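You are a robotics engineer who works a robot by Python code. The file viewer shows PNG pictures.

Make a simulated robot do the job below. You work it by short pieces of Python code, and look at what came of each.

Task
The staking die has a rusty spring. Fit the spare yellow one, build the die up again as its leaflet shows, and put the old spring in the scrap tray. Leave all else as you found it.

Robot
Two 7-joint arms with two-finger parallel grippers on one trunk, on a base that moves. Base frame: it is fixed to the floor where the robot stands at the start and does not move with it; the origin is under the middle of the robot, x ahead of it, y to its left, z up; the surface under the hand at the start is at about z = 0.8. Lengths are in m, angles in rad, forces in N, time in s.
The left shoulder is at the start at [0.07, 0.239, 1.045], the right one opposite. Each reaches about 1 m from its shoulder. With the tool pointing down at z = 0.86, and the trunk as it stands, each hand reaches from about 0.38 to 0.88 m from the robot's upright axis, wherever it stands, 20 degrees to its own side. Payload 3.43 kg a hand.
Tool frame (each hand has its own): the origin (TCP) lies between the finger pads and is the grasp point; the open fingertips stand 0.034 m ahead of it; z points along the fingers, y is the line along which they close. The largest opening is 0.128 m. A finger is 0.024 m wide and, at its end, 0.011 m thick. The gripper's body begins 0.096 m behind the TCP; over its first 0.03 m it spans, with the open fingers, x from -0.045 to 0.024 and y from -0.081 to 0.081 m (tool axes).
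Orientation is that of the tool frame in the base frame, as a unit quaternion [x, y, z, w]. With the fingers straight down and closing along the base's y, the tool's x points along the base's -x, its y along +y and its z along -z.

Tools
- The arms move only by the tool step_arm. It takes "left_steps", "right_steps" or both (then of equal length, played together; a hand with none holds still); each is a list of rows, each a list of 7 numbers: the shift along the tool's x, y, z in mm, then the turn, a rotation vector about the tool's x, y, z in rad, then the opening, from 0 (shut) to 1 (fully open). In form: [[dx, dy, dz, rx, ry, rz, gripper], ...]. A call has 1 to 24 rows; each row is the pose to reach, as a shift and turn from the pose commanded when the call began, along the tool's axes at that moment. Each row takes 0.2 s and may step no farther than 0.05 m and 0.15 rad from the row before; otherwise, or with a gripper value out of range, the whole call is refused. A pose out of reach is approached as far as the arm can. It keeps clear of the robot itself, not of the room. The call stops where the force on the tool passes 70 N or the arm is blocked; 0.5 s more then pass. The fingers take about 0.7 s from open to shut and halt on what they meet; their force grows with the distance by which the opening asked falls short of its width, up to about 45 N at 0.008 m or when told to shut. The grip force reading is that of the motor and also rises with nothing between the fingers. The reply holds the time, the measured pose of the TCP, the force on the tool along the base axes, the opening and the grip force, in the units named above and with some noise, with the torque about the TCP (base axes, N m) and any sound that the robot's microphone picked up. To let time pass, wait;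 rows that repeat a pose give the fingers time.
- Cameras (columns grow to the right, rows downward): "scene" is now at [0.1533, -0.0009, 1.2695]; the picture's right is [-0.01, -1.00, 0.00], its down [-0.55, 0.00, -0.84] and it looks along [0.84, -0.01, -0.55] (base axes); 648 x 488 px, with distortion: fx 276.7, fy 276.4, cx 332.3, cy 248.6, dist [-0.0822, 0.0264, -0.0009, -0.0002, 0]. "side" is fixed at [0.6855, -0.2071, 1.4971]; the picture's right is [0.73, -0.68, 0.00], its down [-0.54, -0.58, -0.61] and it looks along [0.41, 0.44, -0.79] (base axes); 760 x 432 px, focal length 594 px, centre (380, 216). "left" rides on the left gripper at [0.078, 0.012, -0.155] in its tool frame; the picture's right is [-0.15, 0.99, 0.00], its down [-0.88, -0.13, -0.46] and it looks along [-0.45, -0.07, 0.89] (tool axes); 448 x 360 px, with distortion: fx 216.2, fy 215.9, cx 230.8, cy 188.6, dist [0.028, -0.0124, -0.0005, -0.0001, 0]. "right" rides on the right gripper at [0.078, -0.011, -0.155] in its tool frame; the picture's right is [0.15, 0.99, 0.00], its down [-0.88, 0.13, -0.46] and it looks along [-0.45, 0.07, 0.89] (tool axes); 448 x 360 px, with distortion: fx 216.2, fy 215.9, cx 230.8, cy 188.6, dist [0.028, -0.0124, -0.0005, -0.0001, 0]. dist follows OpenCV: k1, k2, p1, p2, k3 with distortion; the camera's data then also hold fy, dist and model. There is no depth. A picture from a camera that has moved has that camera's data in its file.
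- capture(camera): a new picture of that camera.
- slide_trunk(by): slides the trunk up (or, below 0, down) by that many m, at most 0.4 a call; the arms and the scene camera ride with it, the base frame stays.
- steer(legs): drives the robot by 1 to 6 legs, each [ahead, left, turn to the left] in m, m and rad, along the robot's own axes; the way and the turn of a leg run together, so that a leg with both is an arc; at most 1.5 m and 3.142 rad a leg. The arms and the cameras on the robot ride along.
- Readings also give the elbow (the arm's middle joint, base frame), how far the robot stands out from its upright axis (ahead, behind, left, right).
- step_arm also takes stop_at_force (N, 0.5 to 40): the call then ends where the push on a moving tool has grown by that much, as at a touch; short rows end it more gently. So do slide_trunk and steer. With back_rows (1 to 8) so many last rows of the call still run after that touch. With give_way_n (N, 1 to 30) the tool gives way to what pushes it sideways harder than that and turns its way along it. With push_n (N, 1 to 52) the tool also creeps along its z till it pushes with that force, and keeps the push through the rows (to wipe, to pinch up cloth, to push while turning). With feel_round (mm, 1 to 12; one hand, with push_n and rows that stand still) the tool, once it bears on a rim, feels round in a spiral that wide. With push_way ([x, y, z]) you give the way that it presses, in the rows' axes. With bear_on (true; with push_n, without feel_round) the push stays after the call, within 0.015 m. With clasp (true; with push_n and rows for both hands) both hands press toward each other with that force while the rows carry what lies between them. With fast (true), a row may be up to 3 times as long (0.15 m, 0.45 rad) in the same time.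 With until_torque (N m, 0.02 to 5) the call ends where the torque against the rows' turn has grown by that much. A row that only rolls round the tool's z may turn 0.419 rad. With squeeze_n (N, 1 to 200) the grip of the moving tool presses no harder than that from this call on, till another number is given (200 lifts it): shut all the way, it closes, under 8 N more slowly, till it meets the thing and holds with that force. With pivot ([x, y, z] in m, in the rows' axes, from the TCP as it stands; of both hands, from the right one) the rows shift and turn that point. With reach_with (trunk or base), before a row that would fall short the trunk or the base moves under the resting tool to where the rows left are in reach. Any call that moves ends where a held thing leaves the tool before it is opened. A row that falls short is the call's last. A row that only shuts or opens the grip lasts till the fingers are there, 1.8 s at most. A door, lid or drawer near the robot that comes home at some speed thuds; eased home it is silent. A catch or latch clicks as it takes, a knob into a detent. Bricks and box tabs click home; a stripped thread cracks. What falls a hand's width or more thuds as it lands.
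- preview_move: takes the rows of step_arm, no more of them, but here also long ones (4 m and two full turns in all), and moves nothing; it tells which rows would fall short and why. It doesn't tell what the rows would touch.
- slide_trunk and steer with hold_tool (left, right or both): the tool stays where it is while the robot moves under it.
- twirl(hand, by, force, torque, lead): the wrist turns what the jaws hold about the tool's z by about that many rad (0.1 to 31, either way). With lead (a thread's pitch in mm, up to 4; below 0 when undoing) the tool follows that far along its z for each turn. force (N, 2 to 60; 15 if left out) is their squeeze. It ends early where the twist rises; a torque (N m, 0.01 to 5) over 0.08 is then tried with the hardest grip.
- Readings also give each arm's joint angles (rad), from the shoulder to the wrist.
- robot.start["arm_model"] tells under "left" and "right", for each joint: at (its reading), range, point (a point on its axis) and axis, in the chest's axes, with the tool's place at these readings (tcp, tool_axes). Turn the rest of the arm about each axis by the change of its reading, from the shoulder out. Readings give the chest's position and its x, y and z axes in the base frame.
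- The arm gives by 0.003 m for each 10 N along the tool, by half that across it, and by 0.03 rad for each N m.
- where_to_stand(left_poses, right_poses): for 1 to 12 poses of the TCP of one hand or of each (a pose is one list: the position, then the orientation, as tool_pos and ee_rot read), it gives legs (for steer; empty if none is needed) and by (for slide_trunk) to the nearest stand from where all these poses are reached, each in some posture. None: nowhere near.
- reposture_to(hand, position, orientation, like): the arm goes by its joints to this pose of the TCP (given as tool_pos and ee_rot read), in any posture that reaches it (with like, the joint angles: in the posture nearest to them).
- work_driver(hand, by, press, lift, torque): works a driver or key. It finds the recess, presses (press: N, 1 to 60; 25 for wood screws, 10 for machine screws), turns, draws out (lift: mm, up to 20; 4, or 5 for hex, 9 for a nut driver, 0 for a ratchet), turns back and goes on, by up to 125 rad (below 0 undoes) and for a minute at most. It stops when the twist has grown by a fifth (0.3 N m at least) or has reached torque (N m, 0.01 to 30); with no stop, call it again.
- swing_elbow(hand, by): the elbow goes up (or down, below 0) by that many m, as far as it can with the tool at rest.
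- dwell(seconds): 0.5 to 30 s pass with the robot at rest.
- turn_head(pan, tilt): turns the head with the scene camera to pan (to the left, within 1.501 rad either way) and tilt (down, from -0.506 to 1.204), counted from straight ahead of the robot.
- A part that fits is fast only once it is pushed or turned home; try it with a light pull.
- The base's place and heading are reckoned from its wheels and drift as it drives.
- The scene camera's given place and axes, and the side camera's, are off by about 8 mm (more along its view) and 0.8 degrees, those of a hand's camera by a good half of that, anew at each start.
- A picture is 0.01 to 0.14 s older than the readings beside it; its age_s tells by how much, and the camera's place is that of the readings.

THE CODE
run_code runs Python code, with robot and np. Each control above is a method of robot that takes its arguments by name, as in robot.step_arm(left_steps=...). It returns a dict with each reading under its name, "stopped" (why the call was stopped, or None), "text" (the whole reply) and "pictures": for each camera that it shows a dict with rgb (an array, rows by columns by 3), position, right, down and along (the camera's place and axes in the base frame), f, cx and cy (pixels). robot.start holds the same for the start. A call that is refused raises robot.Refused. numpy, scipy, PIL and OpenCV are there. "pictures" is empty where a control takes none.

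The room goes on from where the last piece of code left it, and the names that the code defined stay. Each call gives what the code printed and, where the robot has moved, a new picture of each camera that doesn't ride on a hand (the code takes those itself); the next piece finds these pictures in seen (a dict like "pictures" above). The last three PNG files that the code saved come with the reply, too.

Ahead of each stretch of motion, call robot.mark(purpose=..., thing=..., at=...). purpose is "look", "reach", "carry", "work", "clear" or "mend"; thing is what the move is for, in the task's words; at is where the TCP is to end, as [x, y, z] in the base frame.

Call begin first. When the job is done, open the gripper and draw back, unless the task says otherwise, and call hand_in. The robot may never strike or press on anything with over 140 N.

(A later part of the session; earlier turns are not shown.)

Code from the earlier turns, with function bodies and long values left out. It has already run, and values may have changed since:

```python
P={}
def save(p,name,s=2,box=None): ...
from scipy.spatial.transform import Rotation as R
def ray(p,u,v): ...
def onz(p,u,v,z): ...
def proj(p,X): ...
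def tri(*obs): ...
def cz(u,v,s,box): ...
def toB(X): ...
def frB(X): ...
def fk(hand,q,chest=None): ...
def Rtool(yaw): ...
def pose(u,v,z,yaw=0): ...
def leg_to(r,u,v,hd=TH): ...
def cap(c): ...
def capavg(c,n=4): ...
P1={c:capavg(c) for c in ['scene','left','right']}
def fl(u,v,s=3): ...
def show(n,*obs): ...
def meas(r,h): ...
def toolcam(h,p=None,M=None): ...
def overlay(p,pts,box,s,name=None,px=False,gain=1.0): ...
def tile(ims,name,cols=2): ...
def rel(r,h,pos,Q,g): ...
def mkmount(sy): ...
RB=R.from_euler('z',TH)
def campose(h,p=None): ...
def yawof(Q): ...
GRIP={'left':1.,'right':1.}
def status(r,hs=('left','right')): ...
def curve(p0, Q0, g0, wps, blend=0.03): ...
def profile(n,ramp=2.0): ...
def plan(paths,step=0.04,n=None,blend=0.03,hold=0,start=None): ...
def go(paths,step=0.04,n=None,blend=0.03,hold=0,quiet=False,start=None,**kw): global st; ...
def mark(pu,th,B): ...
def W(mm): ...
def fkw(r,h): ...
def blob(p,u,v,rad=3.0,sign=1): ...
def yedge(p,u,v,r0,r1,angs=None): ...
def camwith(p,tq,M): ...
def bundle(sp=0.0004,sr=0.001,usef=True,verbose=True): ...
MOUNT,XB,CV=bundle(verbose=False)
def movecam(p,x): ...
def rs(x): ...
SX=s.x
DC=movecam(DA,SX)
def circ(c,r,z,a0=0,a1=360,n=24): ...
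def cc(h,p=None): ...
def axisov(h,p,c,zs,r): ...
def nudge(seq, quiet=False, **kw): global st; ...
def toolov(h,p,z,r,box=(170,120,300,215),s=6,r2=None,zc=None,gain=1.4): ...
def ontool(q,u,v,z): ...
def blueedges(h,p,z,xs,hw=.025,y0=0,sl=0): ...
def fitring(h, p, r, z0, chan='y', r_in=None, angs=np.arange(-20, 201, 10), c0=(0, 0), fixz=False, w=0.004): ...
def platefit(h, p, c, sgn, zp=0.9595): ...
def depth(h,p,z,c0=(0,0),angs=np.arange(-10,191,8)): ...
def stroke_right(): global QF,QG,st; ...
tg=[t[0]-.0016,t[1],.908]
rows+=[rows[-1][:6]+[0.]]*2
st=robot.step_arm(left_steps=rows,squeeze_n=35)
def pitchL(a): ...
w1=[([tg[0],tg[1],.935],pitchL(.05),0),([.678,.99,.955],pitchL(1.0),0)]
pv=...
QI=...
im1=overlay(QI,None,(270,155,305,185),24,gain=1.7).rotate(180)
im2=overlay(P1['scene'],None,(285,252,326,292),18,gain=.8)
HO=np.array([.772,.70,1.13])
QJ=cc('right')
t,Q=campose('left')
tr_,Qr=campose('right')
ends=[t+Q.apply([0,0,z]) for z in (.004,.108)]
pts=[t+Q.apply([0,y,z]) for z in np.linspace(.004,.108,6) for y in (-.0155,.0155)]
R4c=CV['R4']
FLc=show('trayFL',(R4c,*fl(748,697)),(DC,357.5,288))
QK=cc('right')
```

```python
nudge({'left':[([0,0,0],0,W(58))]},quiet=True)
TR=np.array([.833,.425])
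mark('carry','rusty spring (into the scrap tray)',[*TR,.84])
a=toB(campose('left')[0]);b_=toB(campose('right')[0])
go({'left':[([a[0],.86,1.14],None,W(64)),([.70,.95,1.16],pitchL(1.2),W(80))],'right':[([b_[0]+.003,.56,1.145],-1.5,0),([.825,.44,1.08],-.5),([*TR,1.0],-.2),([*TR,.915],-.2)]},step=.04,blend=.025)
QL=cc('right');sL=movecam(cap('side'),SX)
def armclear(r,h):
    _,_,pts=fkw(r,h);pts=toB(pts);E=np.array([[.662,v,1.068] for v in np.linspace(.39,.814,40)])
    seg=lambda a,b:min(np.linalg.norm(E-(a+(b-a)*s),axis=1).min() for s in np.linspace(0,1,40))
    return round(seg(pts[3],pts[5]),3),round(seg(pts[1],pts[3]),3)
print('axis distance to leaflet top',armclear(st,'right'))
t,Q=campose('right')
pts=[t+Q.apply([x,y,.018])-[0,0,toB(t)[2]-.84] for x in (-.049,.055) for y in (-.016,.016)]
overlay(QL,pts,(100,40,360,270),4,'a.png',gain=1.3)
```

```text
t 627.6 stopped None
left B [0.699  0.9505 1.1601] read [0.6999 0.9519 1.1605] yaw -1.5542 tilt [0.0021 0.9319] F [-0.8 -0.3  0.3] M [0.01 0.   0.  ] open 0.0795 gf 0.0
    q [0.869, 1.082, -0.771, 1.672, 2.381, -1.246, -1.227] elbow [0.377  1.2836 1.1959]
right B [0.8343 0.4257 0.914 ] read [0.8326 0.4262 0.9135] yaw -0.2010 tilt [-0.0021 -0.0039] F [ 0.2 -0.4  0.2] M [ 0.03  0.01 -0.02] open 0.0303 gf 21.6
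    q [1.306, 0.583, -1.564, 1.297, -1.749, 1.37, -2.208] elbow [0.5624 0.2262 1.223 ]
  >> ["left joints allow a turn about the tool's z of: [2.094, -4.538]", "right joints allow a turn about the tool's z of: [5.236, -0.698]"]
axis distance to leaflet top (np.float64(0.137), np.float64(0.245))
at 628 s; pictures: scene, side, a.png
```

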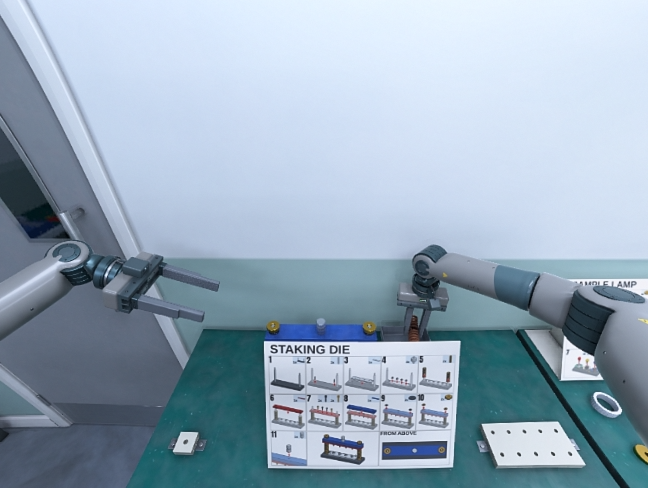

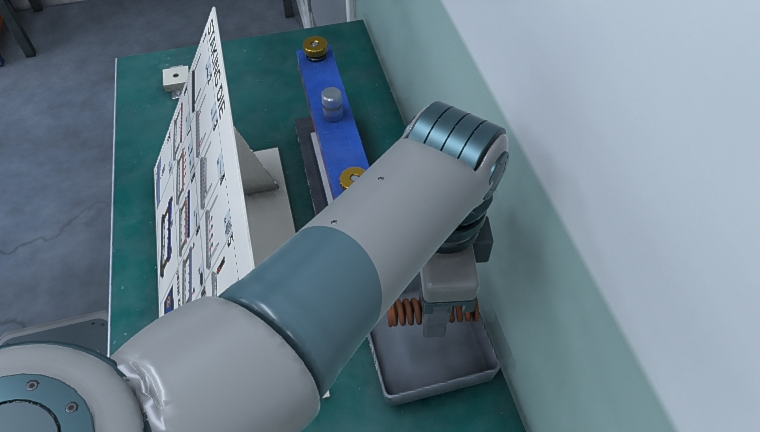

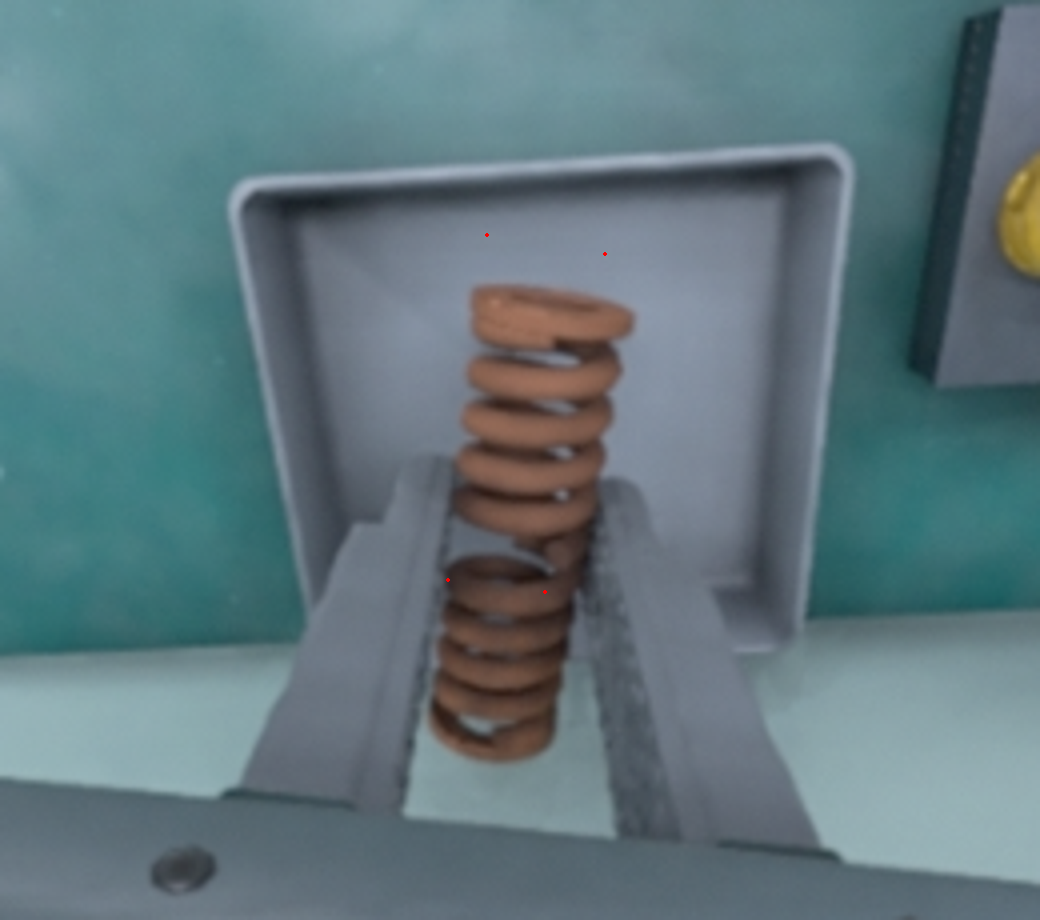

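```python
q=toolcam('right',QL);e=[ontool(q,*cz(u,v,4,(100,40)),.019) for u,v in [(553,305),(493,722)]];print(e)
t,Q=campose('right');cen=toB(t+Q.apply((e[0]+e[1])/2));print(cen)
tg=toB(t)[:2]+np.clip(np.array([.830,.427])-cen[:2],-.006,.006)
go({'right':[([*tg,.858],-.2)]},step=.02,quiet=True)
go({'right':[([*tg,.834],-.2)]},n=7,stop_at_force=4)
print(armclear(st,'right'))
QM=cc('right');overlay(QM,None,(70,20,390,270),3.5,'a.png',gain=1.3)
```

```text
[array([ 0.0508, -0.0005,  0.019 ]), array([-0.0502,  0.0005,  0.019 ])]
[0.834  0.4259 0.895 ]
t 630.9 stopped stopped in row 7 (right hand): the force on the tool changed by as much as was asked; the commanded pose now lies on the row's line, as far along as the tool got
right B [0.8318 0.4279 0.838 ] read [0.8291 0.4277 0.8398] yaw -0.2009 tilt [ 0.0008 -0.003 ] F [ 0.1 -1.   0.5] M [-0.02 -0.05  0.02] open 0.0303 gf 21.7
    q [1.208, 0.534, -1.587, 1.187, -1.792, 1.267, -2.248] elbow [0.5594 0.2441 1.1823]
  >> ["right joints allow a turn about the tool's z of: [5.411, -0.698]", "stopped in row 7 (right hand): the force on the tool changed by as much as was asked; the commanded pose now lies on the row's line, as far along as the tool got"]
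(np.float64(0.086), np.float64(0.211))
at 631 s; pictures: scene, side, a.png
```

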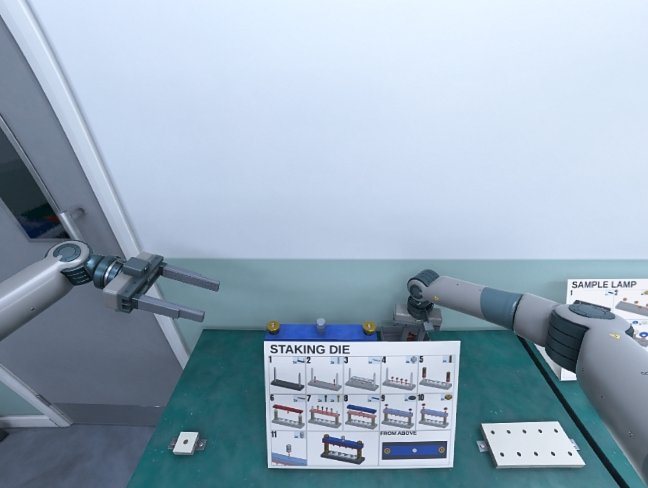

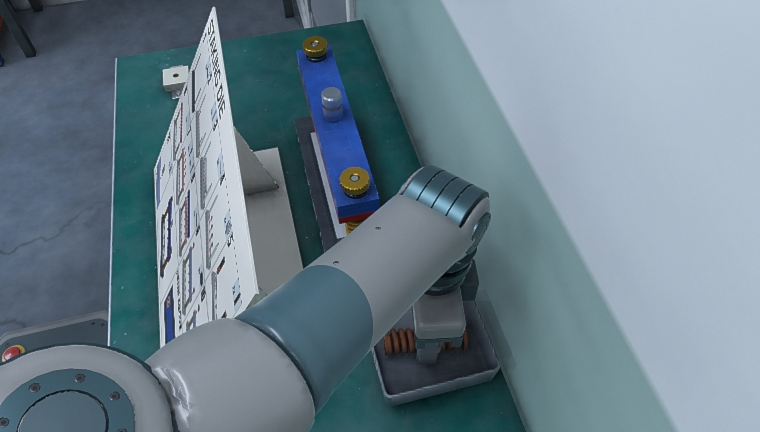

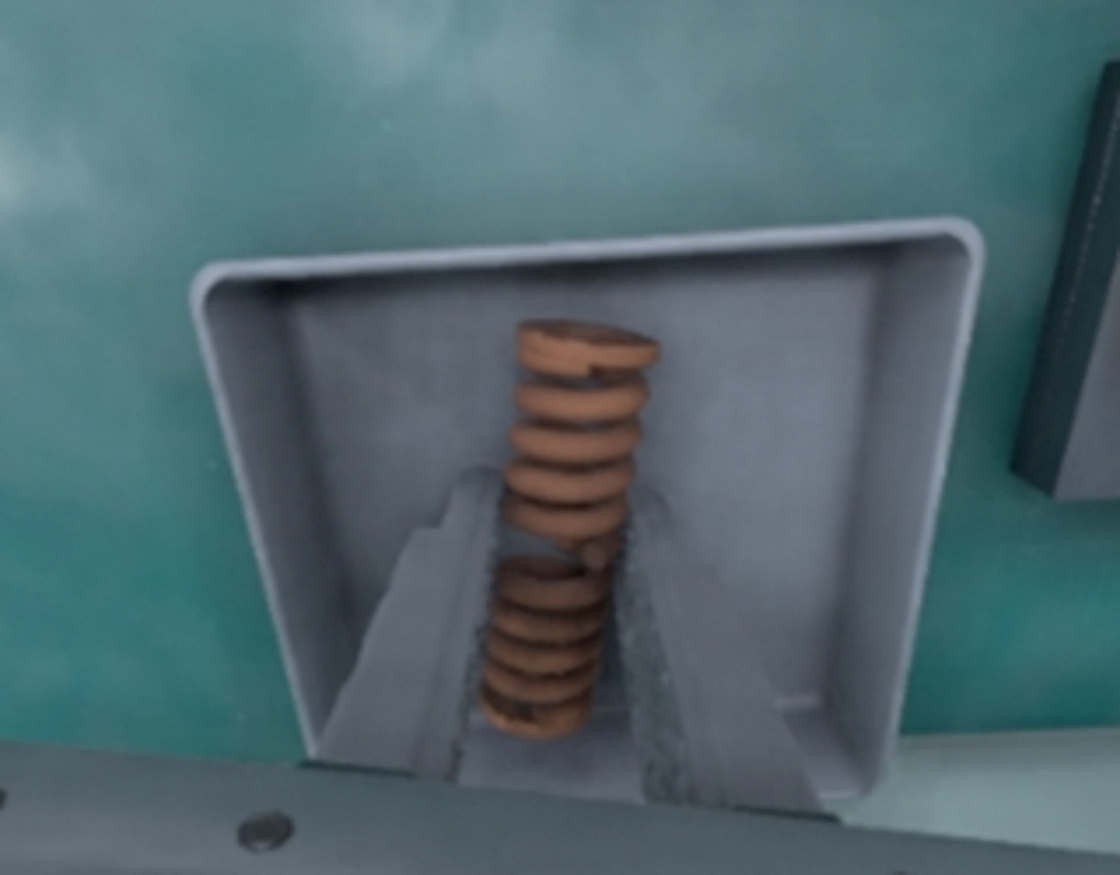

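```python
mark('clear','rusty spring and scrap tray',[.72,.20,1.10])
nudge({'right':[([0,0,0],0,W(48))]},quiet=True)
b_=toB(campose('right')[0])
go({'right':[([b_[0],b_[1],.93],-.2,W(50)),([.82,.40,1.06],-.25,W(70)),([.72,.20,1.10],-.5,W(90))]},step=.04,blend=.03)
sF=cap('side');cF=cap('scene');rF=cc('right')
tile([overlay(P['side'],None,(140,0,520,432),2.2,gain=1.3),overlay(sF,None,(140,0,520,432),2.2,gain=1.3)],'a.png')
tile([overlay(P['side'],None,(330,160,390,230),11,gain=1.5),overlay(sF,None,(330,160,390,230),11,gain=1.5),overlay(P['side'],None,(290,28,350,80),11,gain=1.5),overlay(sF,None,(290,28,350,80),11,gain=1.5)],'b.png')
overlay(rF,None,(0,0,448,300),3,gain=1.2).rotate(180).save('c.png')
```

```text
t 635.4 stopped None
right B [0.7178 0.1985 1.0978] read [0.7169 0.1988 1.098 ] yaw -0.5045 tilt [-0.0007 -0.001 ] F [-0.5 -0.4  0.5] M [-0.02 -0.   -0.02] open 0.0901 gf 0.0
    q [1.522, 1.148, -1.463, 1.672, -1.588, 1.63, -2.112] elbow [0.4048 0.0601 1.3155]
  >> ["right joints allow a turn about the tool's z of: [5.061, -0.873]"]
at 635 s; pictures: scene, side, a.png, b.png, c.png
```

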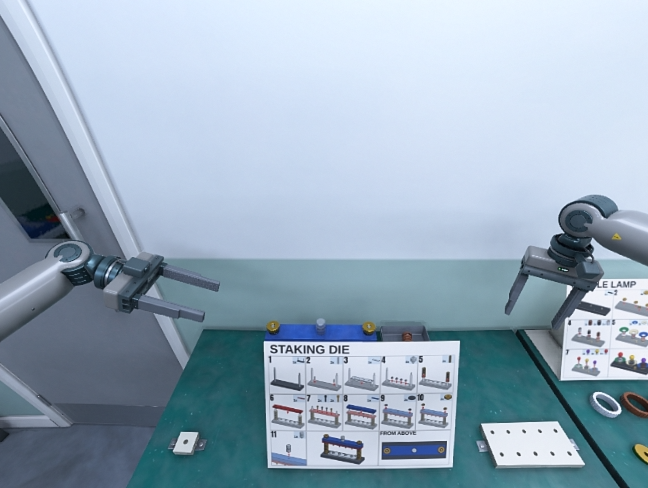

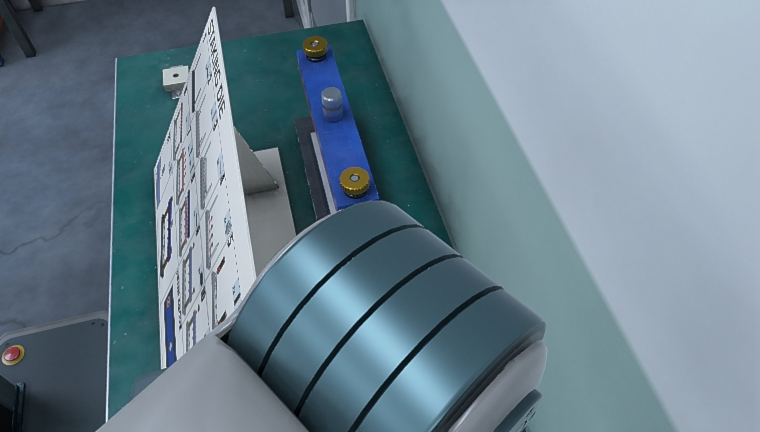

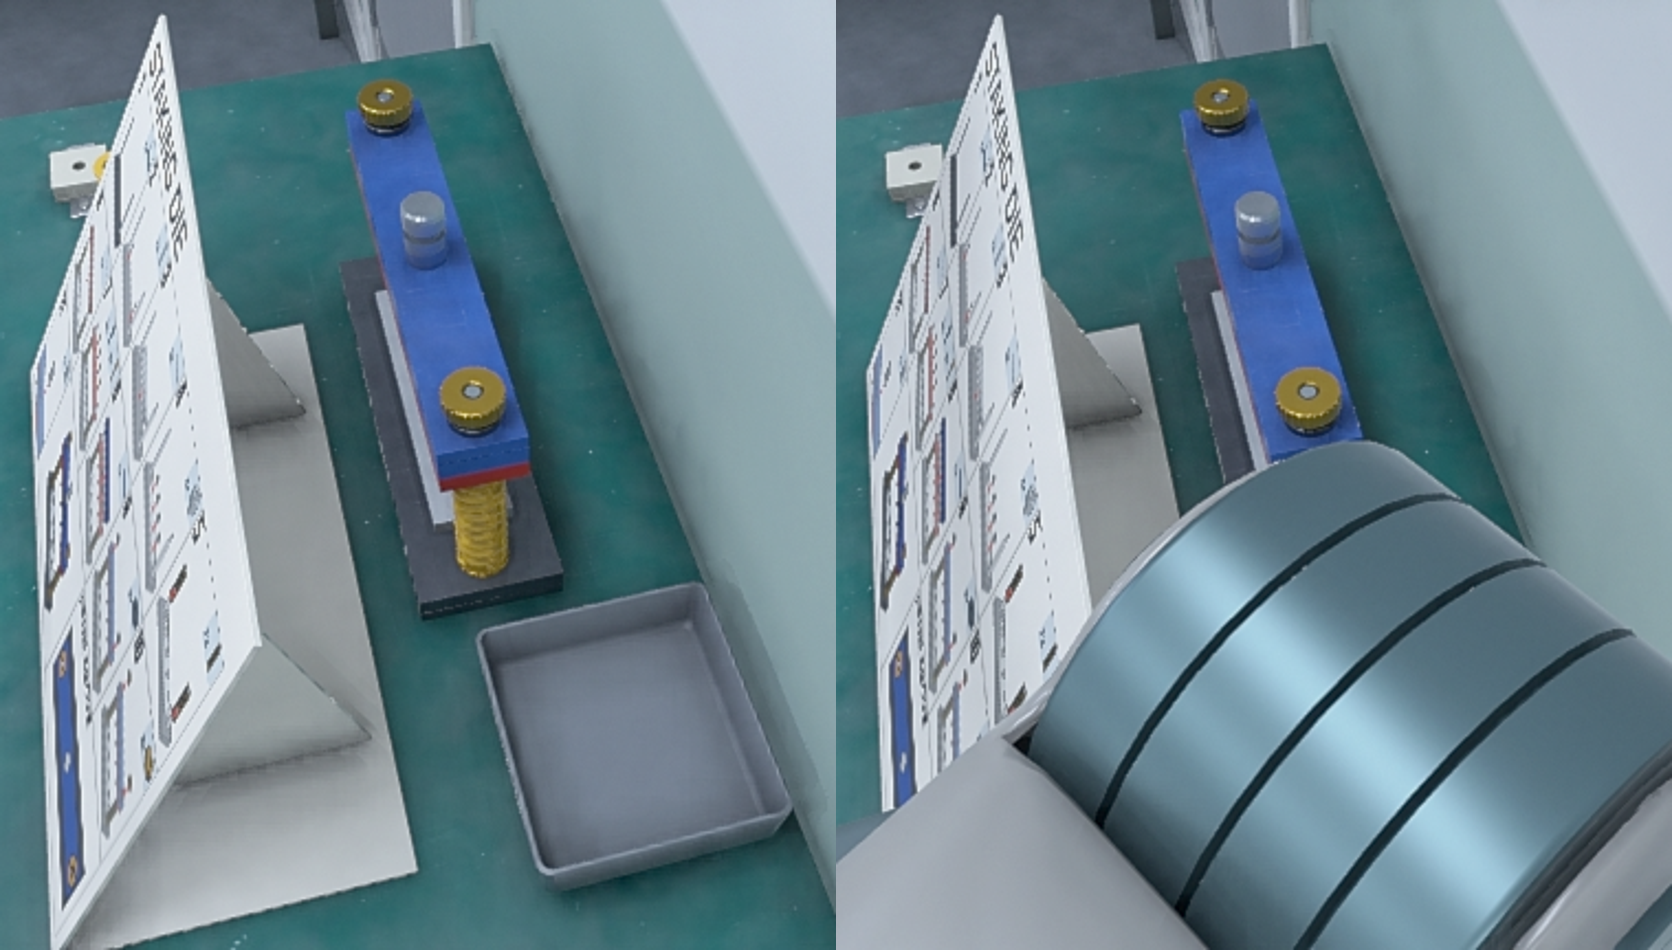

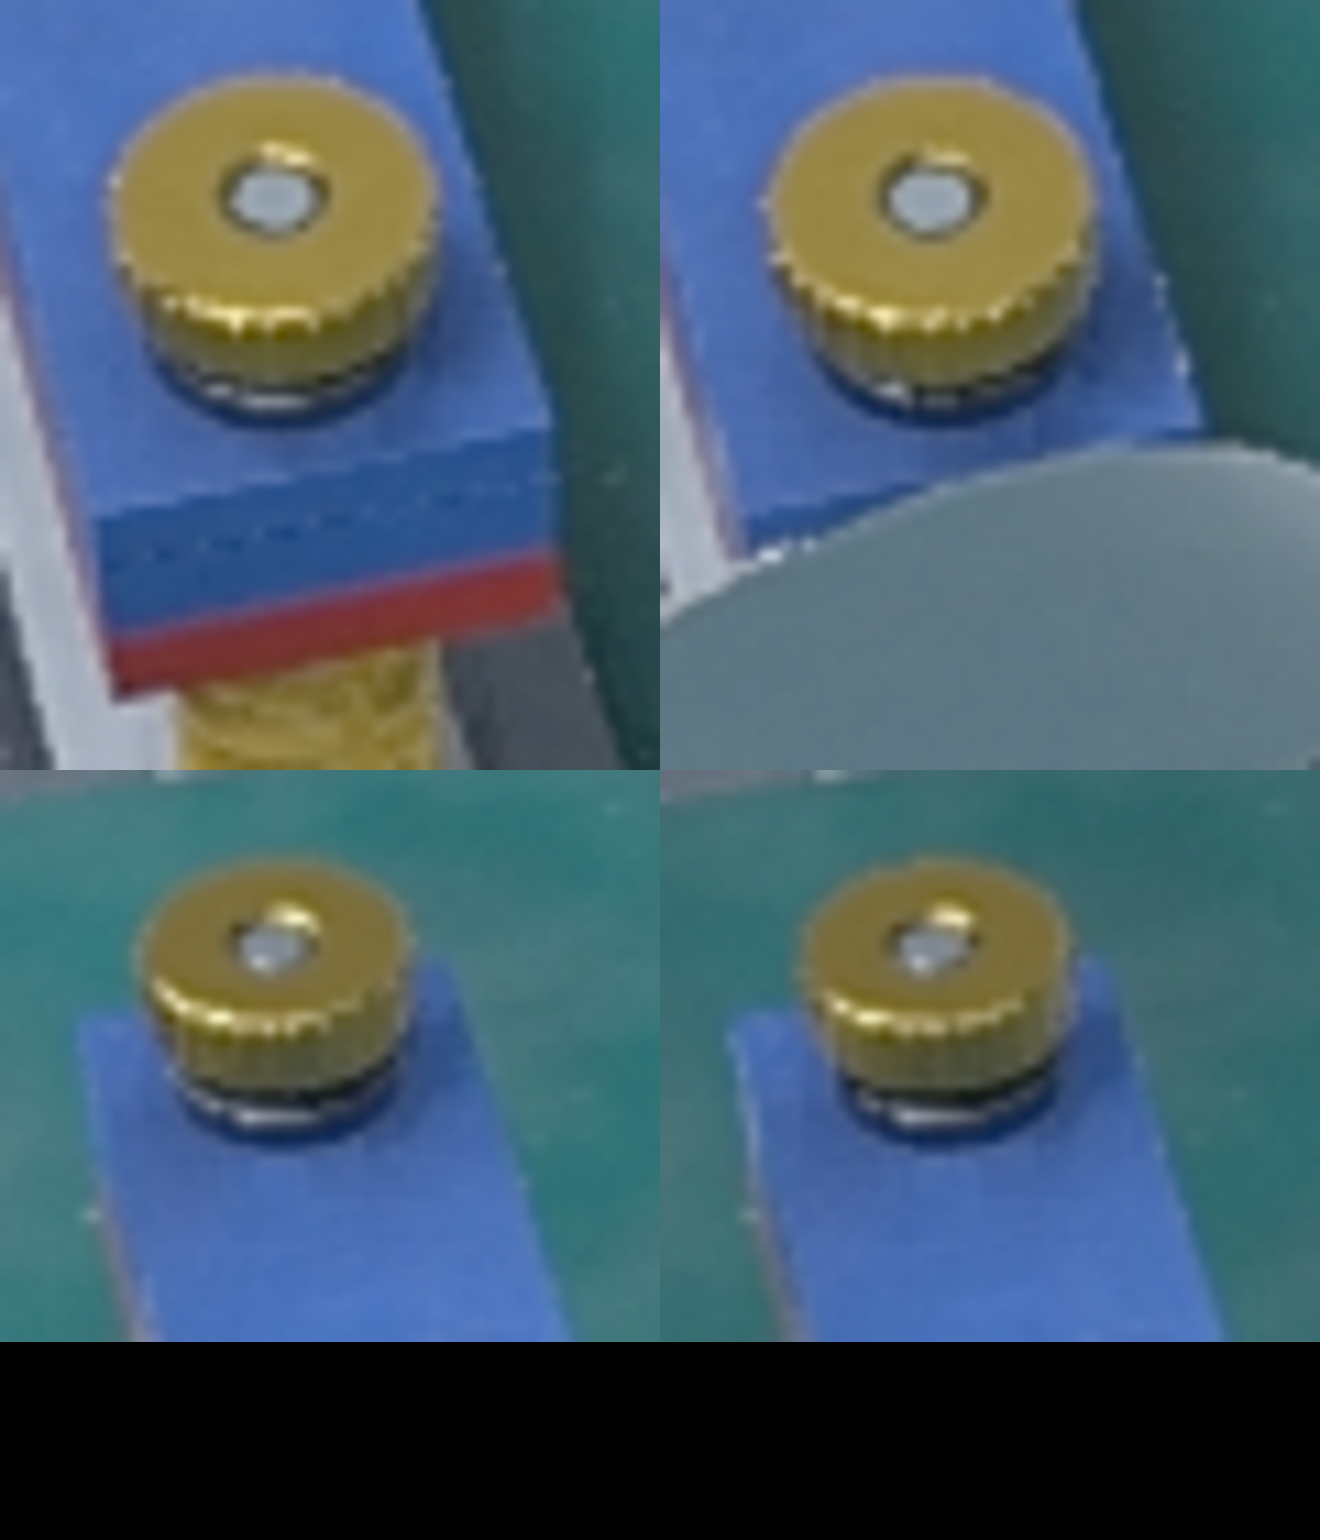

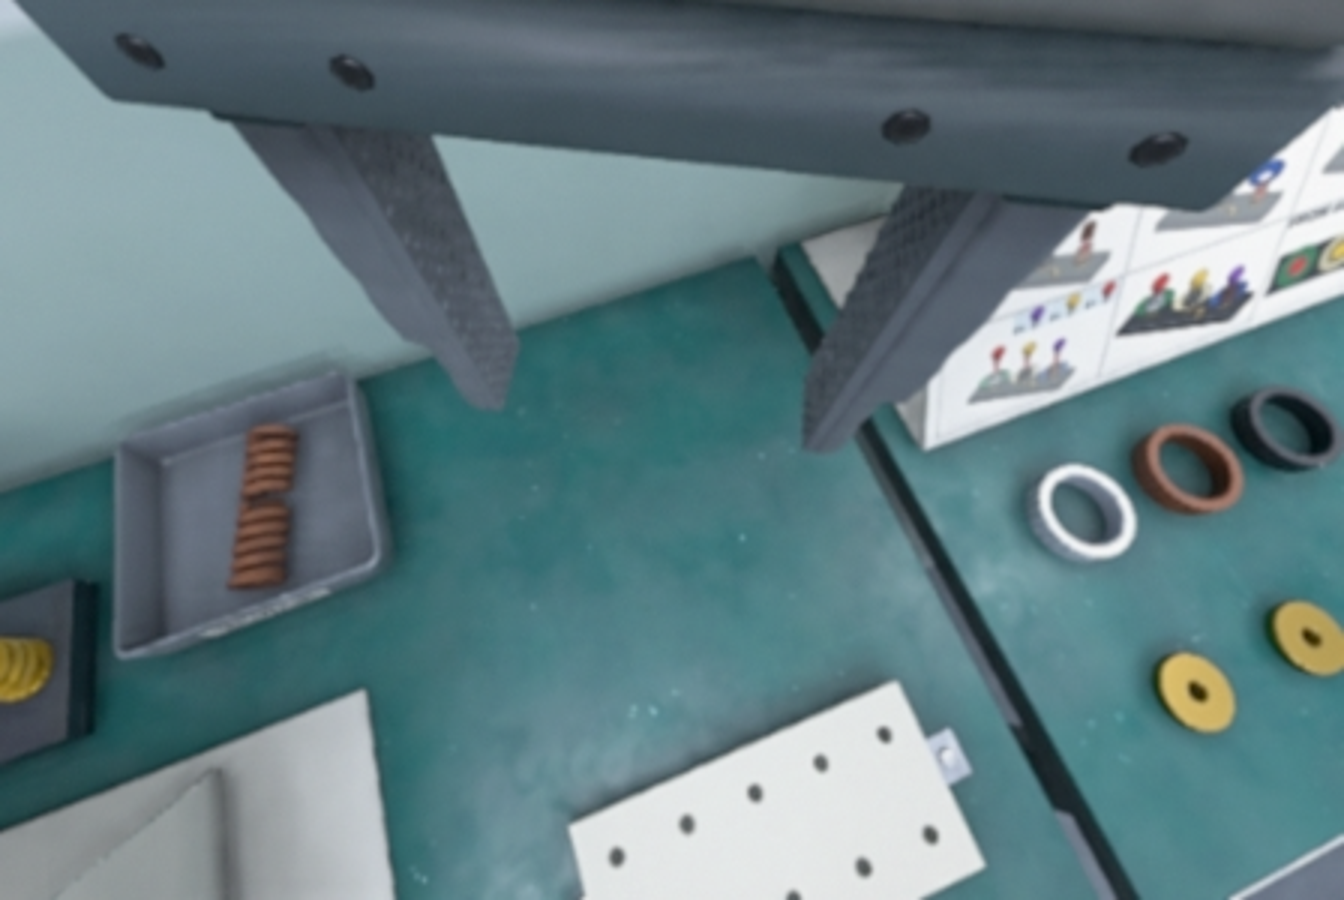

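Request:
hand_in()

```text
Handed in.
```

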